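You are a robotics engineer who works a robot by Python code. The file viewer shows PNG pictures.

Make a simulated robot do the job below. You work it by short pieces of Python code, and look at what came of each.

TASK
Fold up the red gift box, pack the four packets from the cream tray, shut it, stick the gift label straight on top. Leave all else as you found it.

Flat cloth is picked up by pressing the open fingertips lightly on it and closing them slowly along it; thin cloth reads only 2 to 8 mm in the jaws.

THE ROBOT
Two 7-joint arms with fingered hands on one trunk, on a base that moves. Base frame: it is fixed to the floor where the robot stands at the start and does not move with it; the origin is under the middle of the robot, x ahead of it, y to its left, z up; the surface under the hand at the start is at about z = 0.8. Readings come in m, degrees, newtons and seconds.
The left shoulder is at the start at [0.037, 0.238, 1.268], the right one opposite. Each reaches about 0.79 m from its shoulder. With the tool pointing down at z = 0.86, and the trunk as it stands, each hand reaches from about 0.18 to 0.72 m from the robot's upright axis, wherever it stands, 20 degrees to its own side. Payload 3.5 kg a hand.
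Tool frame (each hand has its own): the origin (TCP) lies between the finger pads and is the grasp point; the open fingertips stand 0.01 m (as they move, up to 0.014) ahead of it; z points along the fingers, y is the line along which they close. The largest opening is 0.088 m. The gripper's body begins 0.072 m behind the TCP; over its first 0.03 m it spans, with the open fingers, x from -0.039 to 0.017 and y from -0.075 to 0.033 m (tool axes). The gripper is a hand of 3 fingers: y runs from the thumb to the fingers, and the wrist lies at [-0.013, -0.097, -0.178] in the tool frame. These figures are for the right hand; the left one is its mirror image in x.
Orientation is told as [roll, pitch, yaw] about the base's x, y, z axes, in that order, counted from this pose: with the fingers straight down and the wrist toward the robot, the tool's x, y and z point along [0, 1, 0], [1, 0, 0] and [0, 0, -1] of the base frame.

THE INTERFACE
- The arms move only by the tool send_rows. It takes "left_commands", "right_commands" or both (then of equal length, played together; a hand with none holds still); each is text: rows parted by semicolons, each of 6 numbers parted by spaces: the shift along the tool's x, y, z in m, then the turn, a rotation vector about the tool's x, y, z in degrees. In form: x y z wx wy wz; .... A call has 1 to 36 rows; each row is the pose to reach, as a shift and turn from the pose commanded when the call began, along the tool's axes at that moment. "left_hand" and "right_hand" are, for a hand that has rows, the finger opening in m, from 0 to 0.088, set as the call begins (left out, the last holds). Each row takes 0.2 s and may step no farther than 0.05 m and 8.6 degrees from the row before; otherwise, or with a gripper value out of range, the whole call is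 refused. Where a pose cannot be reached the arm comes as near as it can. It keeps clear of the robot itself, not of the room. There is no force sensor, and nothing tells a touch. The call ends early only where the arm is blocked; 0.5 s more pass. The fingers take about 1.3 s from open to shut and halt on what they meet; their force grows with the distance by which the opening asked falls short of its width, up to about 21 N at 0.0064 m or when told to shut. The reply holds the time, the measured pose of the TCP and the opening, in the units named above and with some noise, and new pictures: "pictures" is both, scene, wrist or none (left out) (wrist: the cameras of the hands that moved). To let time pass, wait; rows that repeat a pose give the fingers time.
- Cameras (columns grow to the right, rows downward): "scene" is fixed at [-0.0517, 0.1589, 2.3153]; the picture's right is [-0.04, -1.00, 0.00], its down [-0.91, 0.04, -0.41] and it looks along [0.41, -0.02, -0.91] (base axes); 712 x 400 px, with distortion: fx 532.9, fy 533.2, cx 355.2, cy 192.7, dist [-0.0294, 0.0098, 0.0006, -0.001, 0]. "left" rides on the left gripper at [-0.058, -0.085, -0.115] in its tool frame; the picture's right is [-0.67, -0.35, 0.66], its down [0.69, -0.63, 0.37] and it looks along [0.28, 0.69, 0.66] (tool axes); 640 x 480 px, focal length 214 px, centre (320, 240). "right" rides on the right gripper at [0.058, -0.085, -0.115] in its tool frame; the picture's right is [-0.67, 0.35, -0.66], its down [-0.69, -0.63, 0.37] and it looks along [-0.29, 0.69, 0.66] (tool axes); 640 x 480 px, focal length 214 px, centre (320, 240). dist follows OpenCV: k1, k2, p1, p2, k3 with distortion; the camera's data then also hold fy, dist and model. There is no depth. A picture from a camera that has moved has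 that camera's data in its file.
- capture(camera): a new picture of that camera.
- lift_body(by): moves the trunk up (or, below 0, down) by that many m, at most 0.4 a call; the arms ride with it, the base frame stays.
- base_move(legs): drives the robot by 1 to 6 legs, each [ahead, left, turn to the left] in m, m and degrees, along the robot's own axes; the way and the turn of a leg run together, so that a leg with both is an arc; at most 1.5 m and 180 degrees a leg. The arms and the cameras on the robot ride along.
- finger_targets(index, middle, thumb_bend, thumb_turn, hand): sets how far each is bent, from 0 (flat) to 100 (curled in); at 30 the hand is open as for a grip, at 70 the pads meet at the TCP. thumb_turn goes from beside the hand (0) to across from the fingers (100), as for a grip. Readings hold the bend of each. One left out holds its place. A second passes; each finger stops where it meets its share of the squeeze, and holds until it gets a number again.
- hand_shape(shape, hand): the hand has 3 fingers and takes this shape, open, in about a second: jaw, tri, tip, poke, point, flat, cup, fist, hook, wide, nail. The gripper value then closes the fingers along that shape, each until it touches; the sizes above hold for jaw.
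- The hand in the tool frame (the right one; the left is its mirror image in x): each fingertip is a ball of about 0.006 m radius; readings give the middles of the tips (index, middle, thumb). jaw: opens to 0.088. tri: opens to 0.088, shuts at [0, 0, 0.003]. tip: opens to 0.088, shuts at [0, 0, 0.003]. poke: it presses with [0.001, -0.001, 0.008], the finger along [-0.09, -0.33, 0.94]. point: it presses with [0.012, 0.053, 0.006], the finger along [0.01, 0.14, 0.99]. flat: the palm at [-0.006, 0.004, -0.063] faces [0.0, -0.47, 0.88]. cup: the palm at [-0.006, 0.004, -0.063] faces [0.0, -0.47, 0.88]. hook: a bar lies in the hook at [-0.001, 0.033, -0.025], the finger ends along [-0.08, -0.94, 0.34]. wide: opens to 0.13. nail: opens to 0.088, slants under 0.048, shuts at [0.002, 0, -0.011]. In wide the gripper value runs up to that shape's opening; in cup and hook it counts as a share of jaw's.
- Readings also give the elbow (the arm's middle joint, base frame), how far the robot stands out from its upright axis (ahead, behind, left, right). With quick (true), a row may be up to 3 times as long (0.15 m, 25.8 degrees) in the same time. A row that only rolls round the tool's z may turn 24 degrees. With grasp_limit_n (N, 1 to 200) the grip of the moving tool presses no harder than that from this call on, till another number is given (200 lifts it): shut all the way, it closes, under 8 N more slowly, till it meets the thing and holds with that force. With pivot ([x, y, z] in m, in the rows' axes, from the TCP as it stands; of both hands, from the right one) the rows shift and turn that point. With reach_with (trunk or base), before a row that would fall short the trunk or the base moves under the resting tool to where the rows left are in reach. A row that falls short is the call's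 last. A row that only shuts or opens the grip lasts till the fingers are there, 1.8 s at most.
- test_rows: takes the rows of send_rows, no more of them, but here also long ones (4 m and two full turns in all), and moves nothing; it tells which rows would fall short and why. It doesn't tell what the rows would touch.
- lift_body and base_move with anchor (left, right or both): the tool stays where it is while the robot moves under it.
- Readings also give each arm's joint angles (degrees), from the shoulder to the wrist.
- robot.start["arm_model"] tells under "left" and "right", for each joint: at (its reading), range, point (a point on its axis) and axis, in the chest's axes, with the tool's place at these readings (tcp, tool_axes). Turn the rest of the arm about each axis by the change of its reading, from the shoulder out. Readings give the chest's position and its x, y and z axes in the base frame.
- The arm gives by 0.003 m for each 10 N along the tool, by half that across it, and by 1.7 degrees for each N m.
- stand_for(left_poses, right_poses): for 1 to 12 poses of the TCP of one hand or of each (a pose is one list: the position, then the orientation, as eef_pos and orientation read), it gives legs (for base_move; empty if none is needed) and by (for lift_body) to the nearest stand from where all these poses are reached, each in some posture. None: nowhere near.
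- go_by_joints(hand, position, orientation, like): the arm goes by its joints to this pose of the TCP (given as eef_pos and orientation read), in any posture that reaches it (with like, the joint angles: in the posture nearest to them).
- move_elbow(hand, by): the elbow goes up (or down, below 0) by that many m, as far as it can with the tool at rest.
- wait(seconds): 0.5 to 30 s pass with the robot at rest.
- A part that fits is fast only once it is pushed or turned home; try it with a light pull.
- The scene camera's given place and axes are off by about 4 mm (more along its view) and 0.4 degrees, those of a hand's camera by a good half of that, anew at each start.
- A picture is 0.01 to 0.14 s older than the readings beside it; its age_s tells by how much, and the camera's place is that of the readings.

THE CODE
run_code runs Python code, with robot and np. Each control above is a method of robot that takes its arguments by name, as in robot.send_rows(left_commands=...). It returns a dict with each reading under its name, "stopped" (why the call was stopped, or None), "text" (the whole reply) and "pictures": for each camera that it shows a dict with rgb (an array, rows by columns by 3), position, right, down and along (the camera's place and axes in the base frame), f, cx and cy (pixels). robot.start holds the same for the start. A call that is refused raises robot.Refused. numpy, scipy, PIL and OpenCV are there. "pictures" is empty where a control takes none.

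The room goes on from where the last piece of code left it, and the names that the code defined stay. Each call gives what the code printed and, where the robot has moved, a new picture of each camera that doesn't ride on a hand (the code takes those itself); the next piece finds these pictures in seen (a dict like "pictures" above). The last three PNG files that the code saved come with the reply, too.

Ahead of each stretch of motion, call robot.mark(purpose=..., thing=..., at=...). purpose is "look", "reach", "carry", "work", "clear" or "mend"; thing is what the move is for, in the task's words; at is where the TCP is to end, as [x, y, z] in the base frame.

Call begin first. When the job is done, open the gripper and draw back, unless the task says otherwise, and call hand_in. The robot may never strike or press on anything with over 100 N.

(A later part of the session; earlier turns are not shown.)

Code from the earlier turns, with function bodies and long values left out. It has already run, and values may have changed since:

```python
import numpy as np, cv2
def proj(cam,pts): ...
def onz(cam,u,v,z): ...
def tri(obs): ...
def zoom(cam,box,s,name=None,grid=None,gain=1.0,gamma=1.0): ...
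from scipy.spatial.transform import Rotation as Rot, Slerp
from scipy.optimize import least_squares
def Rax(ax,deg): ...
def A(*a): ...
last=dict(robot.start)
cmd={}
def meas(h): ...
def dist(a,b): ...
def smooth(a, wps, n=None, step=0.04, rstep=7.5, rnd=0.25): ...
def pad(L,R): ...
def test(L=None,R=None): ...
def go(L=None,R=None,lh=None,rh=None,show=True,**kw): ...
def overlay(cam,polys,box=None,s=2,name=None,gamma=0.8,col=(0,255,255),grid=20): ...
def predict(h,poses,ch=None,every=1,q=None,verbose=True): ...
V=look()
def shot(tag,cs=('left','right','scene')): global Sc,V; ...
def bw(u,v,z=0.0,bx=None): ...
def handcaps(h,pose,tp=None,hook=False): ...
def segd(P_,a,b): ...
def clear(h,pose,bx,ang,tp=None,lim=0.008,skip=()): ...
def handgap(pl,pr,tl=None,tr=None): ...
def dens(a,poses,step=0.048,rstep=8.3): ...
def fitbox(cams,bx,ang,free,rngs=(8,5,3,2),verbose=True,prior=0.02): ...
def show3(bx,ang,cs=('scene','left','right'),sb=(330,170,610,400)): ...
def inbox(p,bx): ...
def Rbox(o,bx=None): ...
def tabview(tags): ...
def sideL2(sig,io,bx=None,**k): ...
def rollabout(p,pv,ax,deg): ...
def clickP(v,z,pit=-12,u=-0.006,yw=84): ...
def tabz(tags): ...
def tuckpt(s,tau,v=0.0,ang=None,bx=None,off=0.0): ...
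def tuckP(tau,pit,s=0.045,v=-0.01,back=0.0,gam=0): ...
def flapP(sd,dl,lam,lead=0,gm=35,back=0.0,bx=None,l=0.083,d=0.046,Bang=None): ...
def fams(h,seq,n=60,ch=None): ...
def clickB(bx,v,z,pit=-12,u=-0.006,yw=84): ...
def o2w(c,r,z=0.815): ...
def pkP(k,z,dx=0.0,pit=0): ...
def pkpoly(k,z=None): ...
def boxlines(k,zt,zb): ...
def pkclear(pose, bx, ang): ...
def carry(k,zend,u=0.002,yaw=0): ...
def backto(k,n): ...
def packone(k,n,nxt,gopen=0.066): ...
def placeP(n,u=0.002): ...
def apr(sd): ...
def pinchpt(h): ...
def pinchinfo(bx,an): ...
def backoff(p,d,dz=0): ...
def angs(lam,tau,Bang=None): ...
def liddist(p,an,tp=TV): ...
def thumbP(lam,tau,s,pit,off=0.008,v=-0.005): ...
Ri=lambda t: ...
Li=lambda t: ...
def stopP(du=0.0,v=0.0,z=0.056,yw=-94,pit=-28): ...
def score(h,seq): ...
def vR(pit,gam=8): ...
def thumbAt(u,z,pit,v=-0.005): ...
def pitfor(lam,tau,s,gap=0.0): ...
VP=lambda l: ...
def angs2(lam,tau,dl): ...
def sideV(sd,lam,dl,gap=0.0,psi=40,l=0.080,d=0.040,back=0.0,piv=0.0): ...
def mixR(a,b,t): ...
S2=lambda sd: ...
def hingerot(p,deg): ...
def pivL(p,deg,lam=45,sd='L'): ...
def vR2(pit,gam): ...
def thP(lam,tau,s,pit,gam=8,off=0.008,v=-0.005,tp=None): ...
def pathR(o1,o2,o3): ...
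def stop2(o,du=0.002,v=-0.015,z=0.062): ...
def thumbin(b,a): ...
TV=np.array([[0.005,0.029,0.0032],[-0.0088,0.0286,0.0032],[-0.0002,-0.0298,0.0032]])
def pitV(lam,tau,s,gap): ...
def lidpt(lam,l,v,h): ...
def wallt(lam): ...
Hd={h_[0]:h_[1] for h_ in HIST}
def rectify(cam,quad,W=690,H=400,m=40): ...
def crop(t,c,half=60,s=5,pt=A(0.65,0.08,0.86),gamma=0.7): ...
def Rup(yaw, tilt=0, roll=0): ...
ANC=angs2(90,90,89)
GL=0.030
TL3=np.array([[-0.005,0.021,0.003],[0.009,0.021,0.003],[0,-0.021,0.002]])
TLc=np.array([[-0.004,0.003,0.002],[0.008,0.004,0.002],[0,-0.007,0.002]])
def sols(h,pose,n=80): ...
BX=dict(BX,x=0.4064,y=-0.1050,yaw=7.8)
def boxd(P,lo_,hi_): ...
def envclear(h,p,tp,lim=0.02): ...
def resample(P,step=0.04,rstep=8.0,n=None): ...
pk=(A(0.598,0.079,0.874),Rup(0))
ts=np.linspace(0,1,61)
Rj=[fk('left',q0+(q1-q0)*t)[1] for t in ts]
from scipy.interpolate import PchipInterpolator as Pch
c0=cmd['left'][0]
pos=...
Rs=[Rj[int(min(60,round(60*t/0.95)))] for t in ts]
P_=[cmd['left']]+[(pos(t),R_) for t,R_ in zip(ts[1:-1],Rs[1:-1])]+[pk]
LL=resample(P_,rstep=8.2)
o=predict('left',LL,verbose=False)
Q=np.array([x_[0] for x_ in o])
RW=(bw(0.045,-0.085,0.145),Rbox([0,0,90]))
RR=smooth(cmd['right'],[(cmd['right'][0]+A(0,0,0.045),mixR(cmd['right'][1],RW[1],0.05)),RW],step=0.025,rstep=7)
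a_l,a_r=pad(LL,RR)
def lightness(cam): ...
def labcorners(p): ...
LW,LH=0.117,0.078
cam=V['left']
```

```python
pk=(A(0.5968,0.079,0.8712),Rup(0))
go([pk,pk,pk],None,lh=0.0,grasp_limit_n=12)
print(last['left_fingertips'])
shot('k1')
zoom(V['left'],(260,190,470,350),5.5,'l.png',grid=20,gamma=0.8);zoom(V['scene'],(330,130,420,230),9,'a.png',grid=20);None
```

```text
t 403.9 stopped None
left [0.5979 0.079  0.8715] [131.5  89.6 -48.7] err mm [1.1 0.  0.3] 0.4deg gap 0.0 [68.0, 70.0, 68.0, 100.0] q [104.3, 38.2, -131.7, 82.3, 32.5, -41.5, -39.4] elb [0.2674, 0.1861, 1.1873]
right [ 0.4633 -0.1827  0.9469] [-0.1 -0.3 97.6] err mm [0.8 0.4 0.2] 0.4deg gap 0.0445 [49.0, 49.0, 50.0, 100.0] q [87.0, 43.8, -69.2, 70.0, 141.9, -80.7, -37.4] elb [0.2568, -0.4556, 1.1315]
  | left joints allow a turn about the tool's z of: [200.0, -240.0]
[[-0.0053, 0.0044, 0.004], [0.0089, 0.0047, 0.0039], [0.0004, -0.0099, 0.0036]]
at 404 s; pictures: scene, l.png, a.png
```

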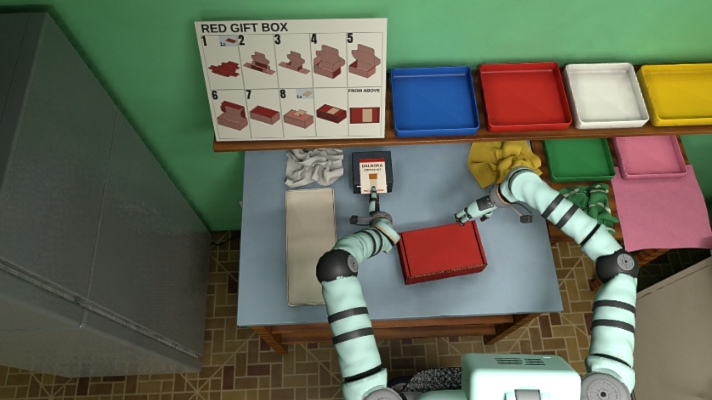

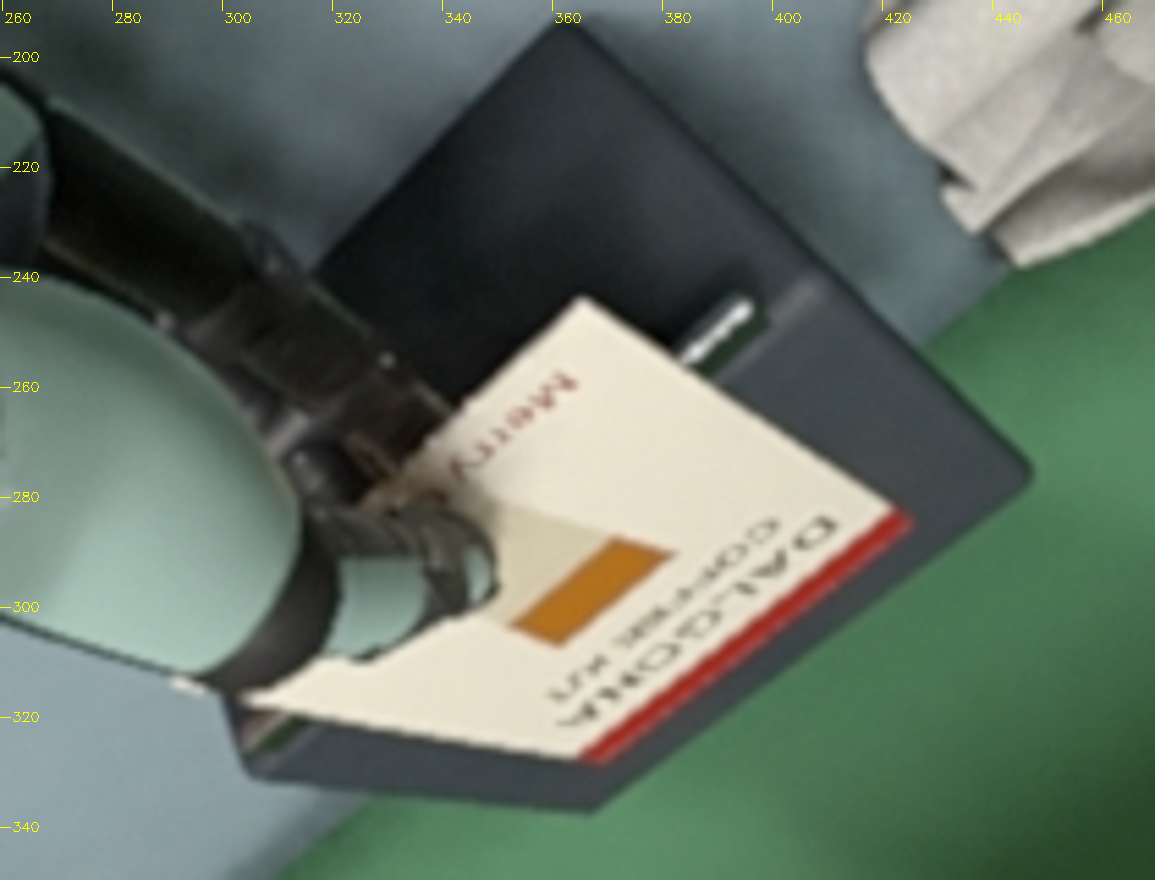

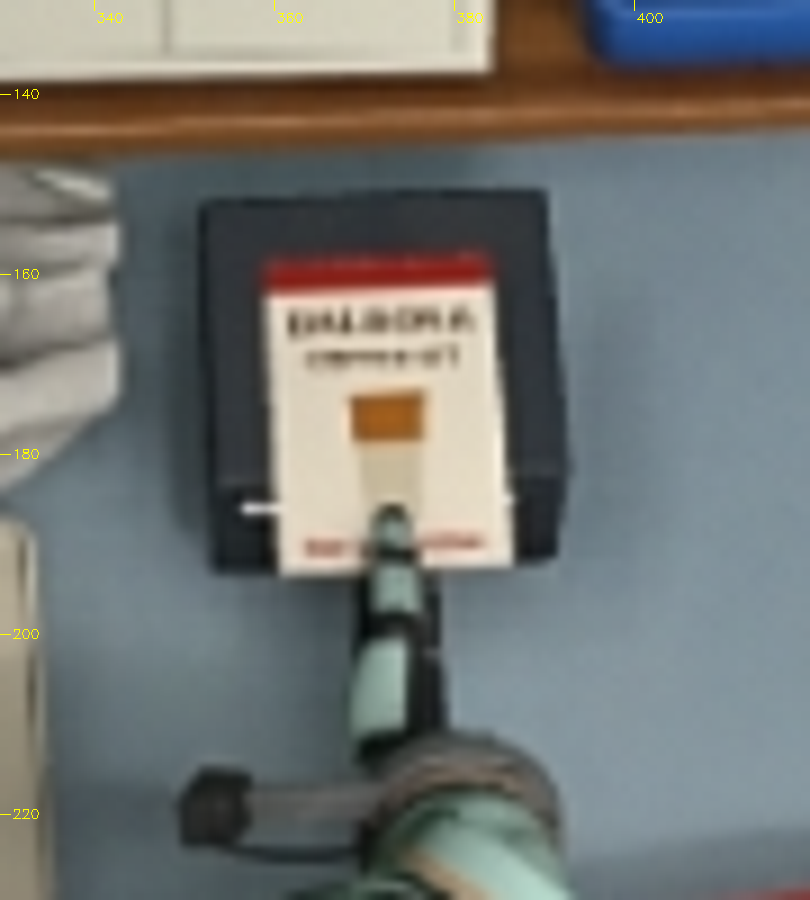

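```python
robot.mark(purpose='carry',thing='gift label',at=[0.36,-0.13,0.91])
Ls=[(pk[0]+A(-dx,0,dz),Rup(0)) for dx,dz in((0.003,0.002),(0.008,0.005),(0.014,0.009),(0.02,0.013))]
go(Ls,None)
print(last['left_fingertips'])
shot('k2')
zoom(V['left'],(260,170,490,360),5,'l.png',grid=20,gamma=0.8);zoom(V['scene'],(330,130,420,230),9,'a.png',grid=20);None
```

```text
t 405.3 stopped None
left [0.5765 0.079  0.8842] [128.6  89.6 -51.6] err mm [-0.3  0.   0. ] 0.4deg gap 0.0 [71.0, 71.0, 69.0, 100.0] q [102.6, 44.4, -124.3, 90.1, 34.6, -48.6, -44.5] elb [0.2599, 0.2165, 1.1854]
right [ 0.4635 -0.1826  0.9464] [-0.1 -0.3 97.6] err mm [ 1.   0.5 -0.3] 0.4deg gap 0.0445 [49.0, 49.0, 50.0, 100.0] q [87.0, 43.7, -69.2, 69.9, 141.8, -80.7, -37.4] elb [0.2568, -0.4556, 1.1315]
  | left joints allow a turn about the tool's z of: [200.0, -230.0]
[[-0.0074, 0.0013, 0.0028], [0.0079, 0.0025, 0.0028], [-0.0009, -0.0062, 0.0024]]
at 405 s; pictures: scene, l.png, a.png
```

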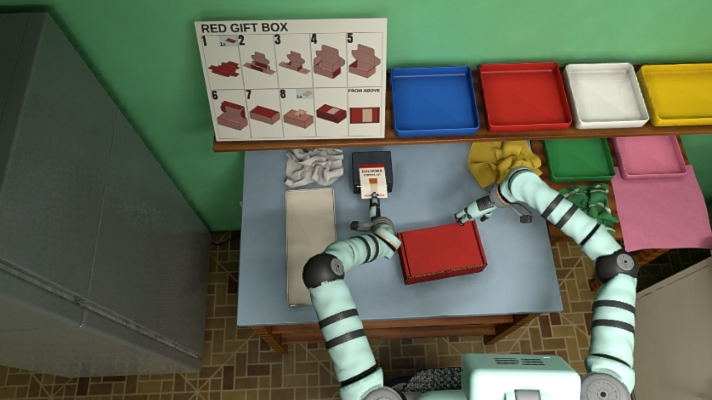

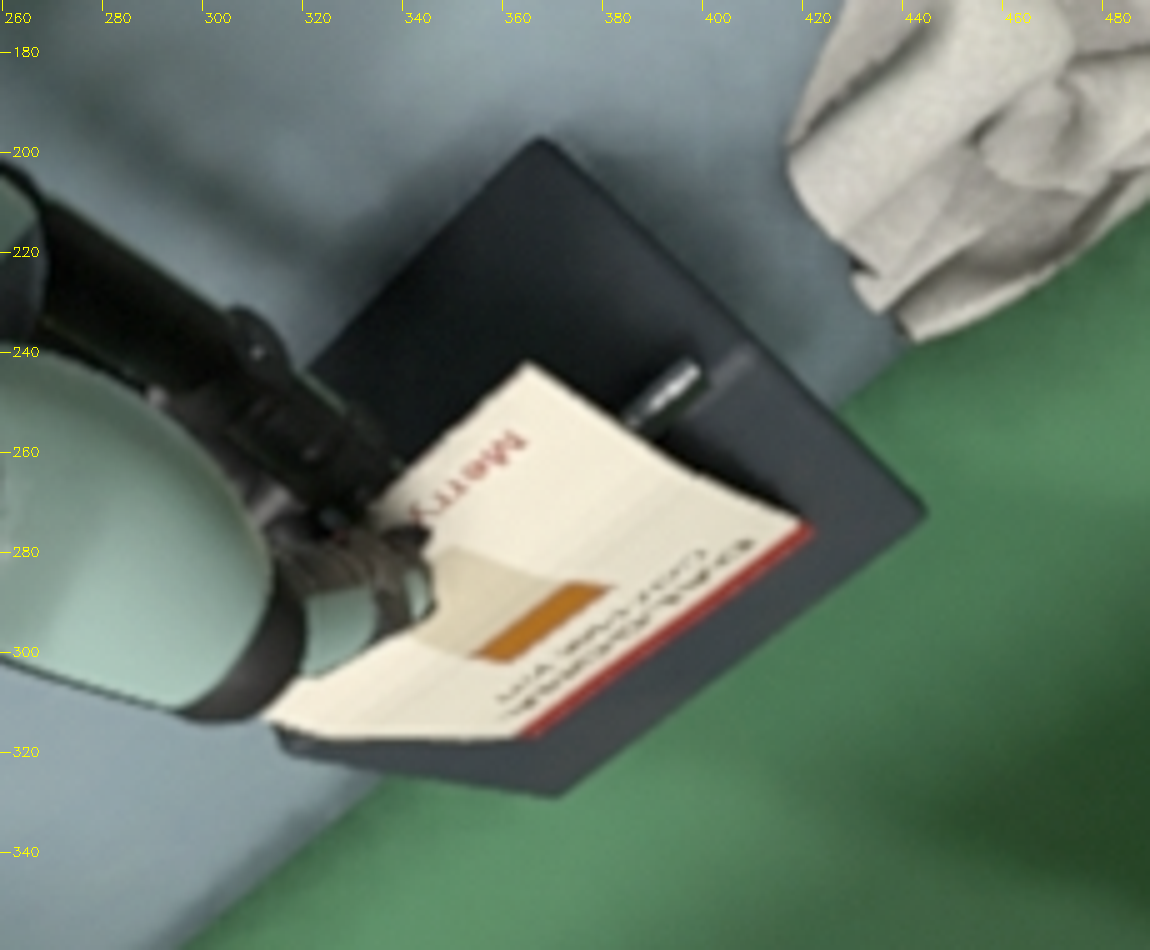

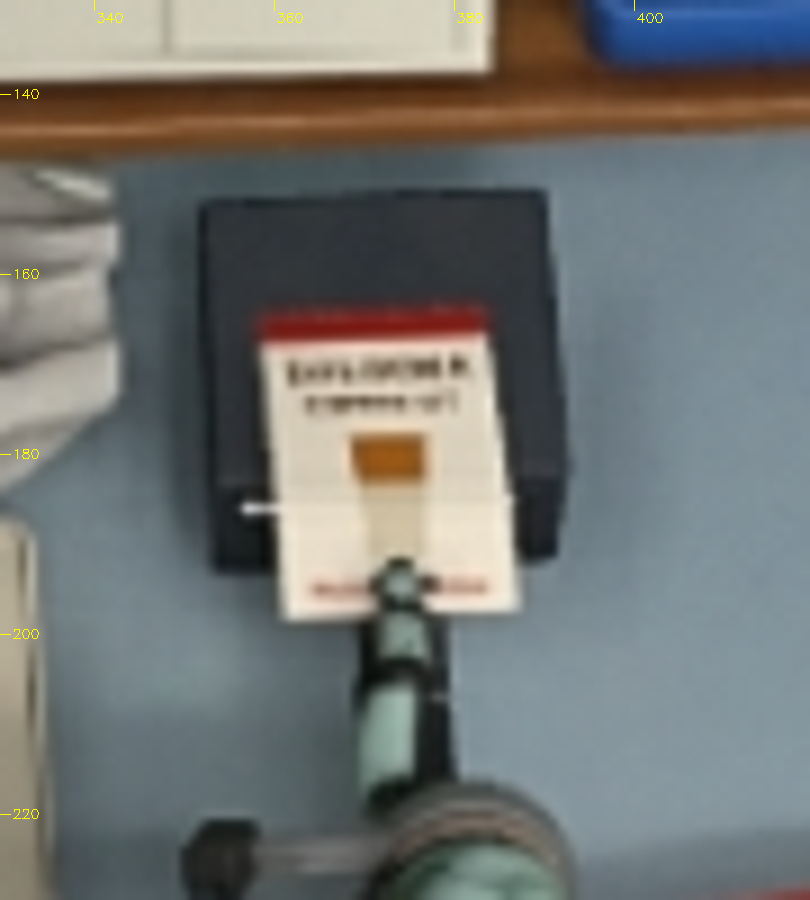

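```python
HV=(bw(-0.045,0.012,0.160),Rup(7.8,0))
LL=smooth(cmd['left'],[(A(0.555,0.079,0.955),Rup(1)),(A(0.43,0.0,0.985),Rup(5)),HV],step=0.033)
print(len(LL),score('left',LL),[round(handgap(p,cmd['right'],TLc,TV)[0],3) for p in LL])
def labgap(p,pr,droop=0.02):
    g=np.array([[x_,droop*(max(z_,0)/0.105)**2,z_] for x_ in np.linspace(-.039,.039,7) for z_ in np.linspace(-.012,.105,10)])@p[1].T+p[0]
    return min(segd(g,a,b).min()-r for n,a,b,r in handcaps('right',pr,TV))
print([round(labgap(p,cmd['right']),3) for p in LL],[p[0].round(3).tolist() for p in LL])
print(test(LL,None))
```

```text
12 (np.float64(0.01879763673482517), np.float64(20.10631931307084), np.float64(6.387332523407622), array([ 126,   18, -115,  120,   84,  -97,   -3])) [np.float64(0.152), np.float64(0.156), np.float64(0.15), np.float64(0.144), np.float64(0.14), np.float64(0.138), np.float64(0.122), np.float64(0.105), np.float64(0.089), np.float64(0.079), np.float64(0.077), np.float64(0.08)]
[np.float64(0.208), np.float64(0.195), np.float64(0.176), np.float64(0.154), np.float64(0.134), np.float64(0.116), np.float64(0.098), np.float64(0.079), np.float64(0.06), np.float64(0.04), np.float64(0.022), np.float64(0.014)] [[0.571, 0.079, 0.902], [0.561, 0.078, 0.93], [0.541, 0.069, 0.951], [0.517, 0.055, 0.963], [0.492, 0.039, 0.97], [0.468, 0.023, 0.975], [0.444, 0.004, 0.978], [0.422, -0.017, 0.978], [0.403, -0.04, 0.975], [0.385, -0.064, 0.97], [0.368, -0.088, 0.964], [0.36, -0.099, 0.962]]
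every row is in reach
left fingertips at the last pose, as now bent (base frame): [[0.362, -0.092, 0.961], [0.364, -0.108, 0.959], [0.362, -0.098, 0.968]]
at 405 s; pictures: scene
```

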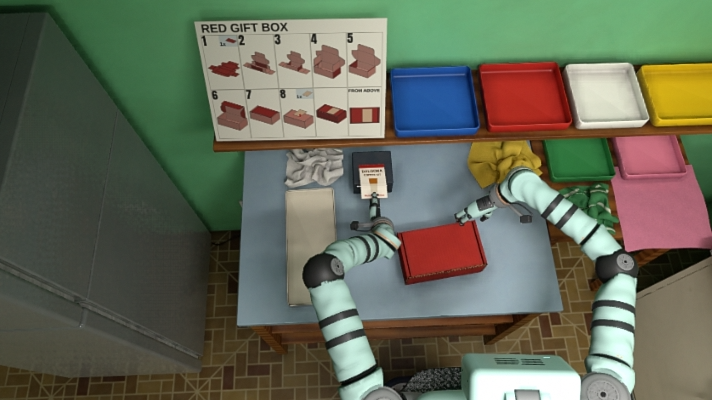

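```python
HV=(bw(-0.045,0.018,0.160),Rup(7.8,0))
LL=smooth(cmd['left'],[(A(0.555,0.079,0.955),Rup(1)),(A(0.43,0.0,0.985),Rup(5)),HV],step=0.033)
go(LL,None)
print(last['left_fingertips'])
shot('k3')
show3(None,ANC,sb=(360,180,520,310))
```

```text
t 408.4 stopped None
left [ 0.358  -0.0947  0.9598] [-131.7   89.6   56.1] err mm [-1.4 -1.4 -1.9] 0.4deg gap 0.0009 [71.0, 72.0, 68.0, 100.0] q [125.8, 18.8, -114.9, 121.6, 83.9, -98.9, -2.4] elb [0.2431, 0.0515, 1.2734]
right [ 0.4623 -0.1842  0.946 ] [ 0.2  0.2 97.7] err mm [-0.2 -1.1 -0.7] 0.3deg gap 0.0445 [49.0, 49.0, 50.0, 100.0] q [87.3, 43.7, -69.4, 69.9, 141.9, -81.1, -37.0] elb [0.2584, -0.4552, 1.1328]
  | left joints allow a turn about the tool's z of: [20.0, -230.0]
[[-0.0041, 0.0015, 0.003], [0.0095, 0.0007, 0.0014], [-0.0006, -0.0072, 0.0024]]
at 408 s; pictures: scene, a.png, l.png, r.png
```

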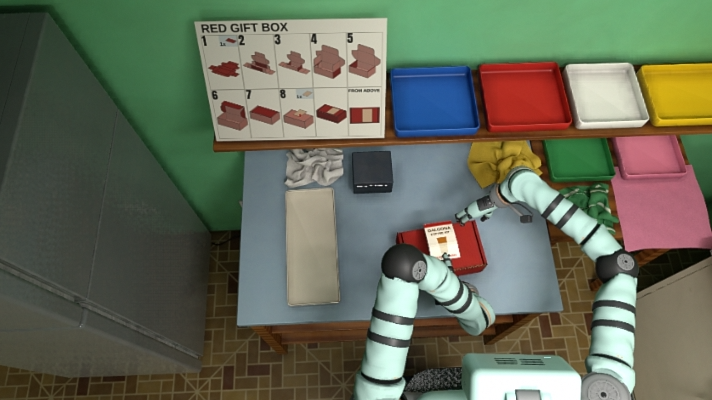

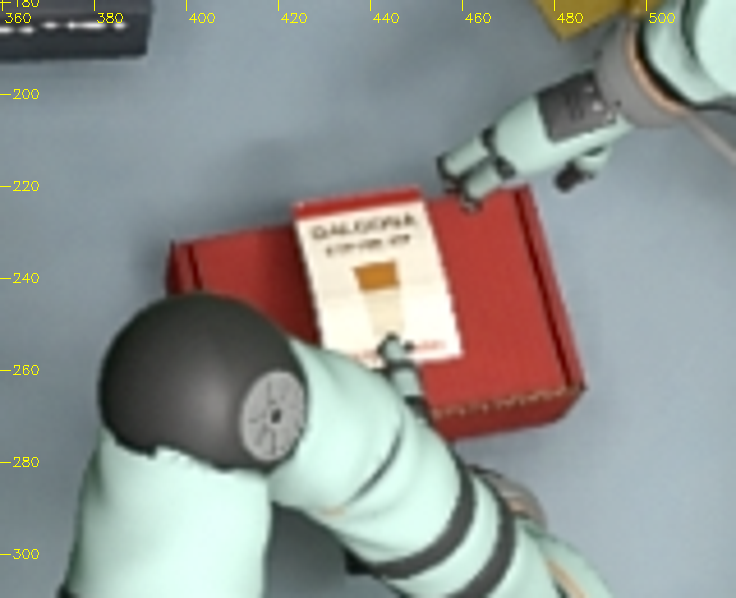

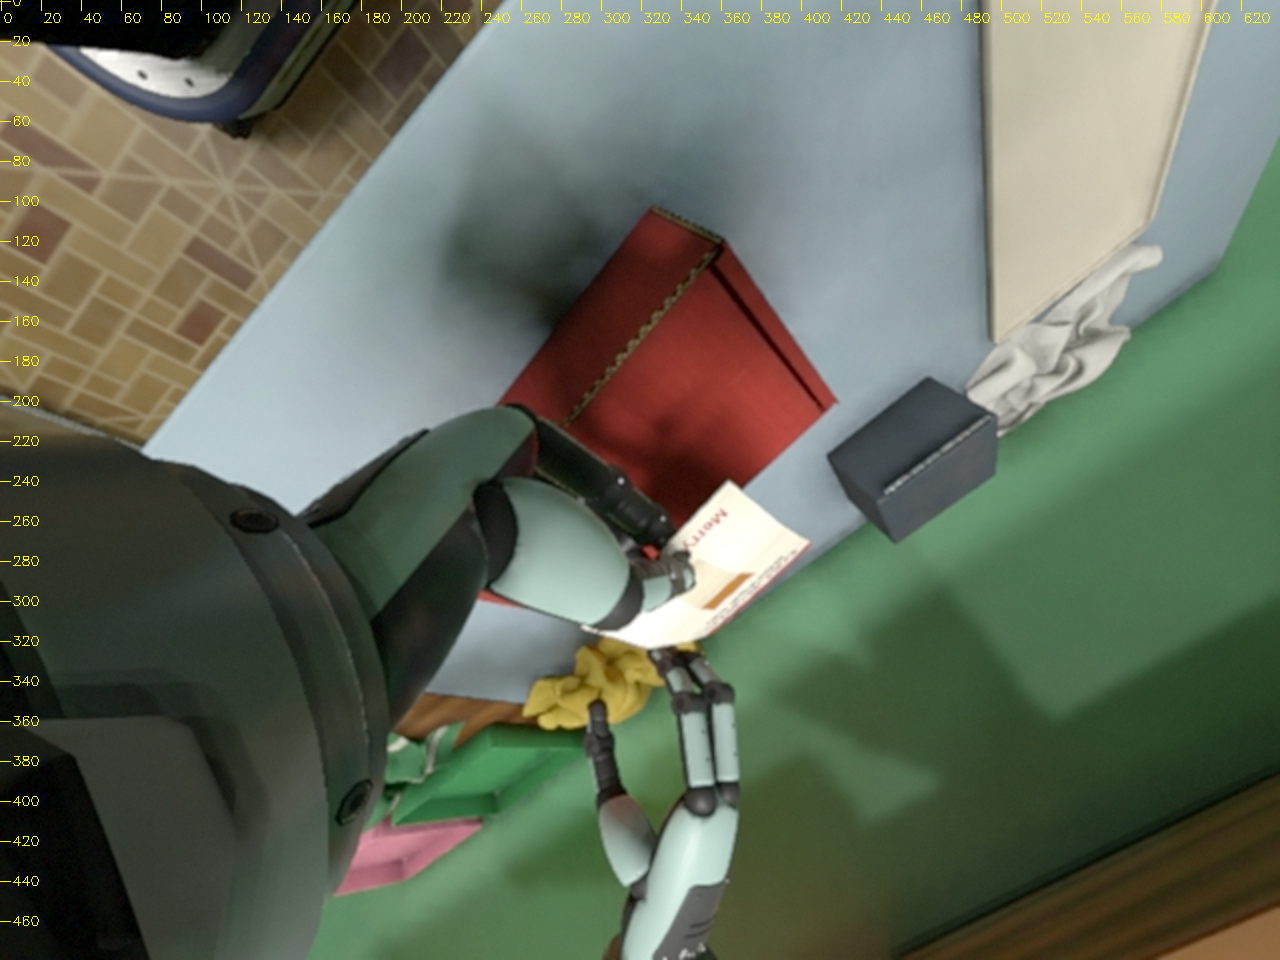

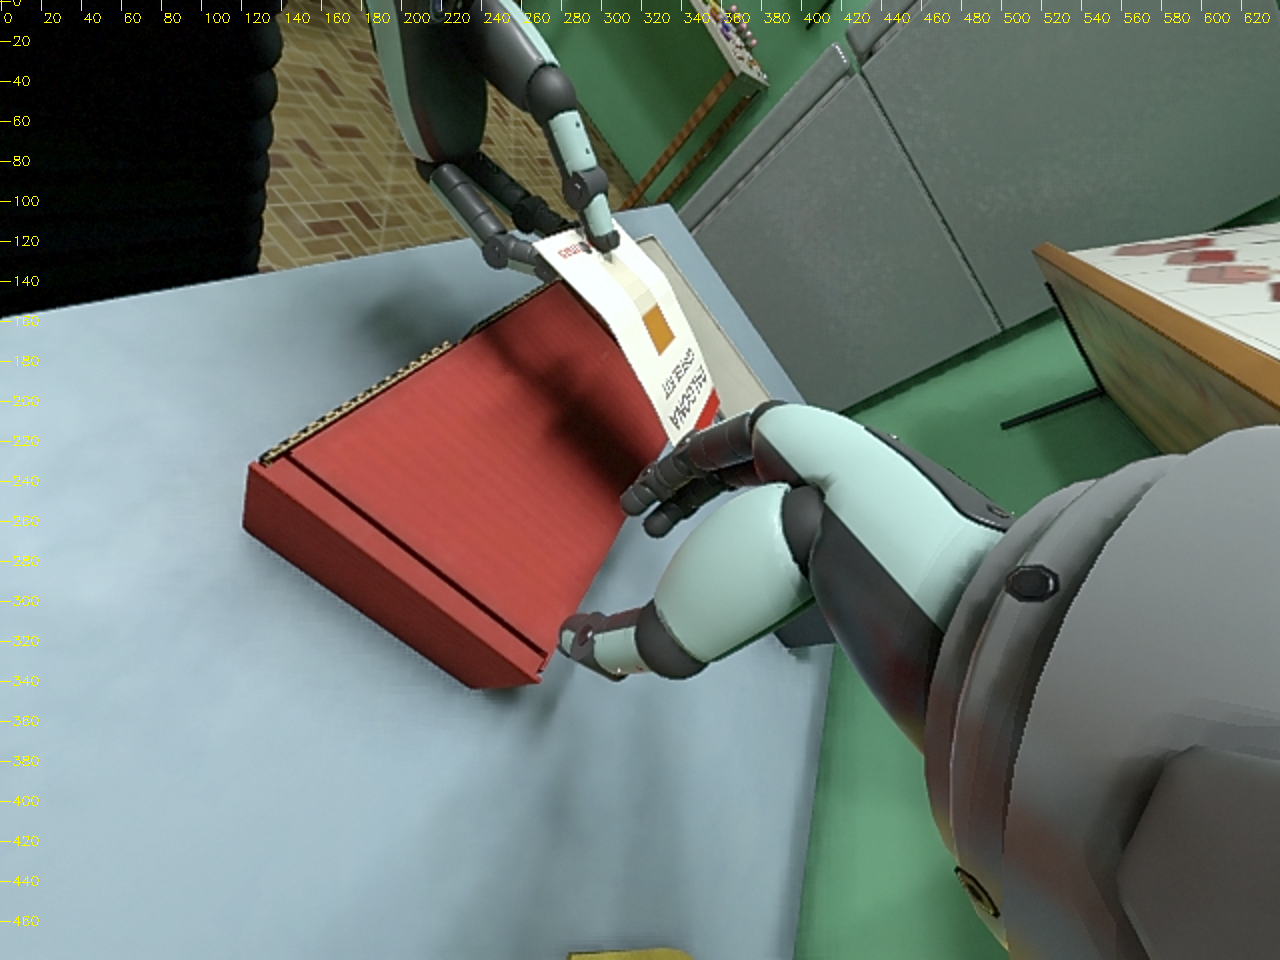

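```python
zoom(V['left'],(280,225,420,335),8,'l.png',grid=10,gamma=1.2);zoom(V['right'],(250,95,380,235),7.5,'r.png',grid=10,gamma=1.2);zoom(V['scene'],(410,210,475,270),16,'a.png',grid=10,gamma=1.1);None
```

```text
at 408 s; pictures: l.png, r.png, a.png
```

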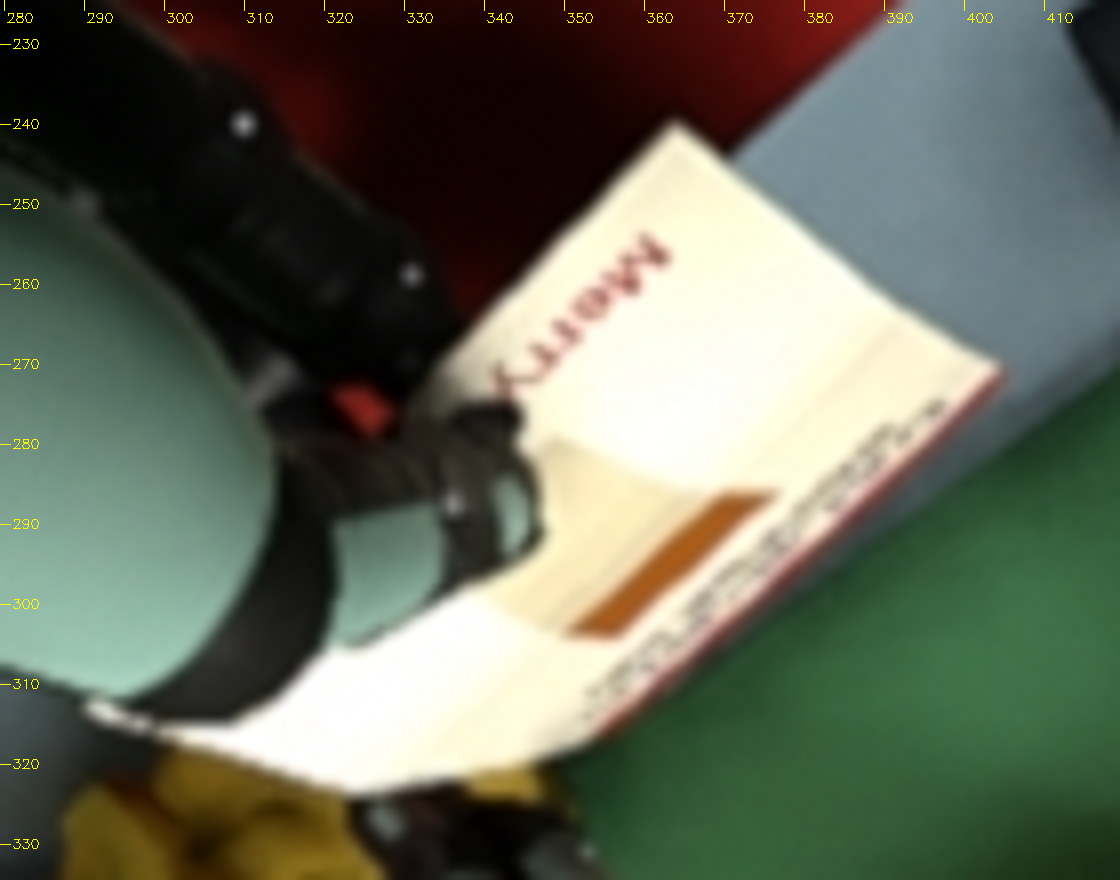

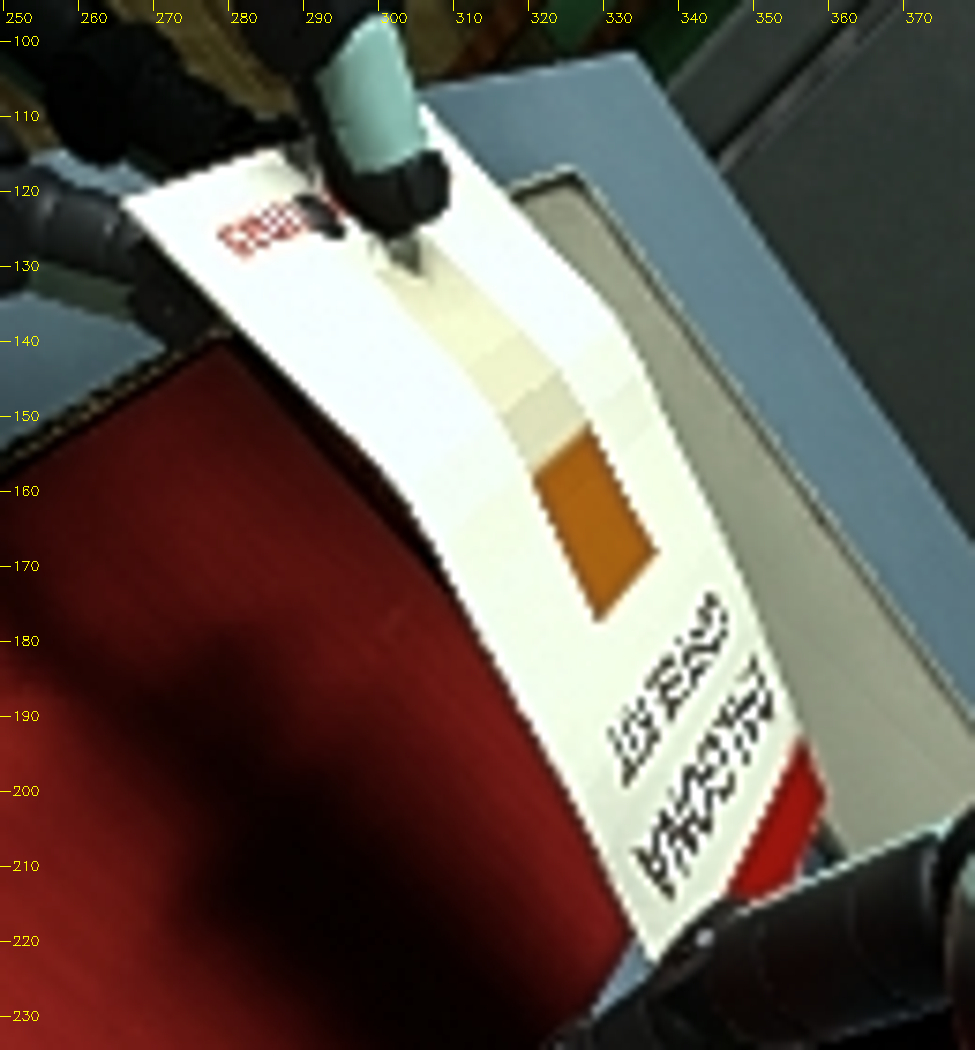

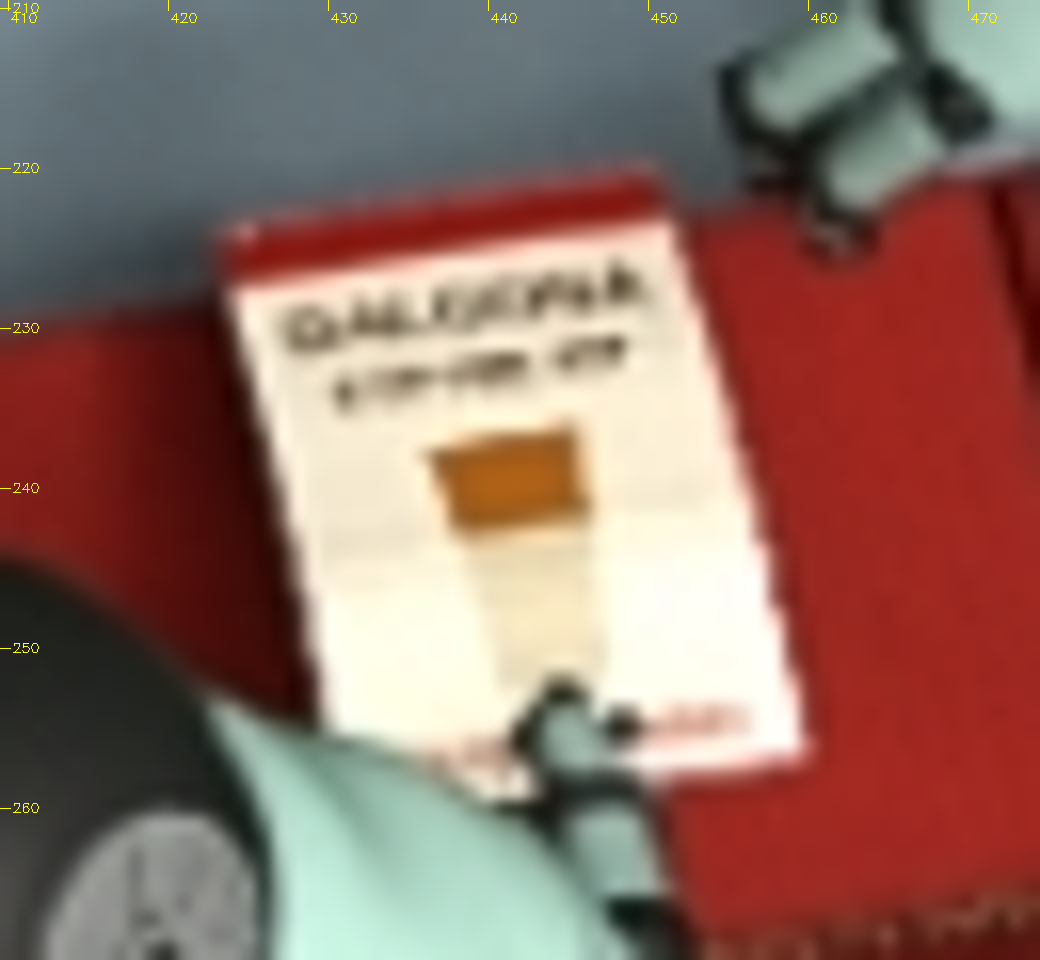

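```python
LW,LH=0.1165,0.078
def labpts(p,sv):
    # p: front-edge centre xyz, yaw,pitch(down+),roll, bend, hinge s ; sv: (s,v) pairs
    Rm=Rax('z',p[3])@Rax('y',p[4])@Rax('x',p[5]);sv=np.atleast_2d(sv);s=sv[:,0];e=np.maximum(s-p[7],0);b=np.radians(p[6])
    return np.c_[np.minimum(s,p[7])+e*np.cos(b),sv[:,1],-e*np.sin(b)]@Rm.T+p[:3]
KP=dict(FL=(0,LH/2),FR=(0,-LH/2),BL=(LW,LH/2),BR=(LW,-LH/2),oNL=(.048,.0112),oNR=(.048,-.0112),oFL=(.066,.0125),oFR=(.066,-.0125))
def fitlab(obs,p0):
    def f(x_):
        p=p0+x_*A(1e-3,1e-3,1e-3,1,1,1,1,1e-3)
        return np.r_[np.concatenate([(proj(V[c],labpts(p,KP[k]))[0]-uv)*(2 if c=='scene' else 1) for c,k,uv in obs]),x_[7]*0.3]
    s=least_squares(f,np.zeros(8),loss='soft_l1');p=p0+s.x*A(1e-3,1e-3,1e-3,1,1,1,1,1e-3)
    print('label',p.round(4),'res',s.fun.round(1));print({k:inbox(labpts(p,KP[k])[0],BX).round(4).tolist() for k in('FL','FR','BL','BR')});return p
obs=[('left','FL',(363.8,239.6)),('left','BL',(405.4,271.0)),('left','BR',(355,317.2)),('left','oNL',(369.3,286)),('left','oFL',(377,286)),('left','oFR',(356.5,304.3)),('left','oNR',(350,304)),
('right','FR',(266,121)),('right','BL',(359.8,200.5)),('right','oNR',(320.6,158)),('right','oNL',(328.2,151)),('right','oFL',(337.2,167.8)),('right','oFR',(329.3,177.5)),
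('scene','BL',(423,223.8)),('scene','BR',(450.8,219.8)),('scene','FR',(460,257.2))]
PL=fitlab(obs,A(0.35,-0.095,0.962,7.8,0,0,22,0.043))
for c in('left','right','scene'):
    fitbox([V[c]],BX,ANC,['x','y','yaw'],rngs=(3,2,1.5))
b2,a2=fitbox([V['left'],V['right'],V['scene']],BX,ANC,['x','y','yaw','z','lid'],rngs=(3,2,1.5))
print(inbox(meas('left')[0],BX))
```

```text
label [ 0.349  -0.0944  0.9614  5.5809 -6.1937 -3.8356 22.6919  0.0413] res [ 0.1 -0.4  1.   0.3  0.5 -0.   0.2  1.  -0.7  0.5  0.3  0.1  0.7  0.4
 -1.4 -0.9 -0.5  0.3  0.2  0.5  0.2  0.8 -1.   0.9 -0.5  0.  -0.8  0.7
 -0.5  0.3 -0.2  0.2 -0.5]
{'FL': [-0.0536, 0.0572, 0.1571], 'FR': [-0.0572, -0.0206, 0.1623], 'BL': [0.0594, 0.0509, 0.1403], 'BR': [0.0558, -0.0269, 0.1454]}
fit {'x': 0.406, 'y': -0.102, 'z': 0.8017, 'yaw': 7.4} {'B': 89.5, 'lid': 90.5, 'F': 89.1, 'eBR': 90.0, 'eFR': 90.0, 'eBL': 90.0, 'eFL': 90.0, 'SR': 90.0, 'spR': 90.0, 'IR': 90.0, 'SL': 90.0, 'spL': 90.0, 'IL': 90.0, 'tuck': 90.0, 'dL': 89.0, 'dR': 89.0} n [91] med 0.23
fit {'x': 0.4078, 'y': -0.105, 'z': 0.8017, 'yaw': 7.6} {'B': 89.5, 'lid': 90.5, 'F': 89.1, 'eBR': 90.0, 'eFR': 90.0, 'eBL': 90.0, 'eFL': 90.0, 'SR': 90.0, 'spR': 90.0, 'IR': 90.0, 'SL': 90.0, 'spL': 90.0, 'IL': 90.0, 'tuck': 90.0, 'dL': 89.0, 'dR': 89.0} n [86] med 0.22
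fit {'x': 0.4075, 'y': -0.1031, 'z': 0.8017, 'yaw': 7.3} {'B': 89.5, 'lid': 90.5, 'F': 89.1, 'eBR': 90.0, 'eFR': 90.0, 'eBL': 90.0, 'eFL': 90.0, 'SR': 90.0, 'spR': 90.0, 'IR': 90.0, 'SL': 90.0, 'spL': 90.0, 'IL': 90.0, 'tuck': 90.0, 'dL': 89.0, 'dR': 89.0} n [103] med 0.20
fit {'x': 0.4089, 'y': -0.1037, 'z': 0.7967, 'yaw': 7.5} {'B': 89.5, 'lid': 83.2, 'F': 89.1, 'eBR': 90.0, 'eFR': 90.0, 'eBL': 90.0, 'eFL': 90.0, 'SR': 90.0, 'spR': 90.0, 'IR': 90.0, 'SL': 90.0, 'spL': 90.0, 'IL': 90.0, 'tuck': 90.0, 'dL': 89.0, 'dR': 89.0} n [65, 137, 102] med 0.27
[-0.0466  0.0168  0.1581]
at 408 s; pictures: none, as the robot has not moved
```

```python
BX=dict(BX,x=0.4072,y=-0.1035,yaw=7.45)
def setlab(PL):
    global RHL,THL,SHG
    m=meas('left');Rl_=Rax('z',PL[3])@Rax('y',PL[4])@Rax('x',PL[5]);RHL=m[1].T@Rl_;THL=m[1].T@(PL[:3]-m[0]);SHG=PL[7]
    print('label edge in tool',THL.round(4))
setlab(PL)
UF=LW/2+0.0005;VT=-0.020;ZL=0.0810
def layP(front,rear,h=0.0,du=0.0,dv=0.0):
    # hand pose for front-half pitch 'front', rear-half pitch 'rear' (deg, down +), far edge h above its place on the lid
    r_l=LW-SHG;far=A(UF+du,VT+dv,ZL+h);hg=far+r_l*A(-np.cos(np.radians(rear)),0,np.sin(np.radians(rear)));fe=hg+SHG*A(-np.cos(np.radians(front)),0,np.sin(np.radians(front)))
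    Rl_=Rax('z',BX['yaw'])@Rax('y',front);Rh=Rl_@RHL.T;return (bw(*fe)-Rh@THL,Rh)
for fr,re_,h in((0,22,0.009),(0,22,0),(8,16,0),(16,11,0),(24,6,0),(32,2,0),(35,0,0)):
    p=layP(fr,re_,h);print(fr,re_,inbox(p[0],BX).round(4),clear('left',p,BX,ANC,TLc,lim=0.01),'| open:',clear('left',p,BX,ANC,np.array([[-0.005,0.010,0.003],[0.009,0.010,0.003],[0,-0.011,0.002]]),lim=0.004))
p1=layP(0,22,0.009)
LL=smooth(cmd['left'],[(cmd['left'][0]+A(0,-0.004,-0.036),mixR(cmd['left'][1],p1[1],0.5)),p1],step=0.016)
print(len(LL),[round(labgap(p,cmd['right'],0.03),3) for p in LL],score('left',LL+dens(p1,[layP(35,0)])))
pr=(bw(0.02,VT,0.088),Rbox([0,0,90]));print(handgap(layP(35,0),pr,TLc,TV))
```

```text
label edge in tool [-0.0016 -0.0016 -0.0088]
0 22 [-0.0436 -0.021   0.1156]  | open: 
0 22 [-0.0436 -0.021   0.1066] index2/F:5 index1/F:6 index2/lid:6 index2/tuck:6 middle2/F:6 middle1/F:7 middle2/lid:7 middle2/tuck:7 index1/lid:9 index1/tuck:9 | open: index2/F:-3 index2/lid:-1 index2/tuck:-1 middle2/F:1 index1/F:2 middle2/lid:2 middle2/tuck:2 index3/lid:3
8 16 [-0.0462 -0.021   0.1037] index2/F:7 middle2/F:7 index2/lid:8 index2/tuck:8 middle2/lid:9 middle2/tuck:9 | open: index2/F:-1 index2/lid:0 index2/tuck:0 index3/lid:2 index3/tuck:2 middle2/F:2 index3/F:3 middle2/lid:3 middle2/tuck:3
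16 11 [-0.0472 -0.021   0.1018] index2/F:8 index2/lid:9 index2/tuck:9 middle2/F:9 middle2/lid:10 middle2/tuck:10 | open: index2/F:1 index2/lid:1 index2/tuck:1 index3/F:2 index3/lid:2 index3/tuck:2 middle2/F:3 middle2/lid:4 middle2/tuck:4
24 6 [-0.0469 -0.021   0.0997] index2/F:9 index2/lid:9 index2/tuck:9 middle2/F:10 middle2/lid:10 middle2/tuck:10 middle3/lid:10 | open: index2/F:1 index2/lid:2 index2/tuck:2 index3/F:2 index3/lid:3 index3/tuck:3 middle2/F:4 middle3/lid:4
32 2 [-0.0455 -0.021   0.0987] middle3/lid:9 | open: index2/F:3 middle3/lid:3 index2/lid:4 index2/tuck:4
35 0 [-0.0447 -0.021   0.0976] middle3/lid:8 index3/lid:9 | open: middle3/lid:2 index2/F:3 index3/lid:3 index2/lid:4 index2/tuck:4
6 [np.float64(0.027), np.float64(0.035), np.float64(0.041), np.float64(0.042), np.float64(0.043), np.float64(0.044)] (np.float64(0.01656739270521983), np.float64(23.894391579690065), np.float64(8.310470378529015), array([109,  24, -98,  96, 113, -86, -54]))
(np.float64(0.03579842321415228), 'flange', 'cam')
at 408 s; pictures: none, as the robot has not moved
```

```python
p1=layP(8,29,0.008)
LL=smooth(cmd['left'],[(cmd['left'][0]+A(0,-0.006,-0.028),mixR(cmd['left'][1],p1[1],0.5)),p1],step=0.016,rstep=4)
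robot.mark(purpose='carry',thing='gift label',at=[float(v_) for v_ in layP(32,0)[0]])
go(LL,None)
shot('k4')
def laboutline(p): return labpts(p,[(0,LH/2),(p[7],LH/2),(LW,LH/2),(LW,-LH/2),(p[7],-LH/2),(0,-LH/2)])
def predlab(bend):
    m=meas('left');Rl_=m[1]@RHL;y_,p_,r__=Rot.from_matrix(Rl_).as_euler('ZYX',degrees=True);return np.r_[m[0]+m[1]@THL,y_,p_,r__,bend,SHG]
PP=predlab(21);print(PP.round(4))
TGT=np.array([bw(UF-LW*a,VT+b*LH/2,0.0797) for a,b in((0,1),(0,-1),(1,-1),(1,1))])
def showlab(P_=None,lb=(280,215,430,345),rb=(190,150,350,310)):
    pl={'t':TGT}
    if P_ is not None: pl['l']=laboutline(P_)
    overlay(V['left'],pl,lb,1100/(lb[2]-lb[0]),'l.png',gamma=1.0,grid=10);overlay(V['right'],pl,rb,1100/(rb[2]-rb[0]),'r.png',gamma=1.0,grid=10);overlay(V['scene'],pl,(415,210,495,280),14,'a.png',gamma=1.0,grid=10)
showlab(PP)
```

```text
t 410.5 stopped None
left [ 0.3708 -0.1308  0.9294] [-19.1  75.4 170.5] err mm [ 0.2 -1.3  0.3] 0.1deg gap 0.0003 [72.0, 72.0, 68.0, 100.0] q [120.4, 16.9, -108.7, 107.2, 94.0, -90.2, -23.8] elb [0.2526, 0.0467, 1.2466]
right [ 0.4627 -0.1841  0.9455] [ 0.1  0.2 97.7] err mm [ 0.2 -1.  -1.2] 0.2deg gap 0.0445 [49.0, 49.0, 50.0, 100.0] q [87.2, 43.6, -69.4, 69.8, 141.8, -81.0, -37.0] elb [0.2584, -0.4552, 1.1328]
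  | left joints allow a turn about the tool's z of: [30.0, -230.0]
[ 0.3625 -0.1309  0.9332  7.4919  8.0327  0.1013 21.      0.0413]
at 411 s; pictures: scene, l.png, r.png, a.png
```

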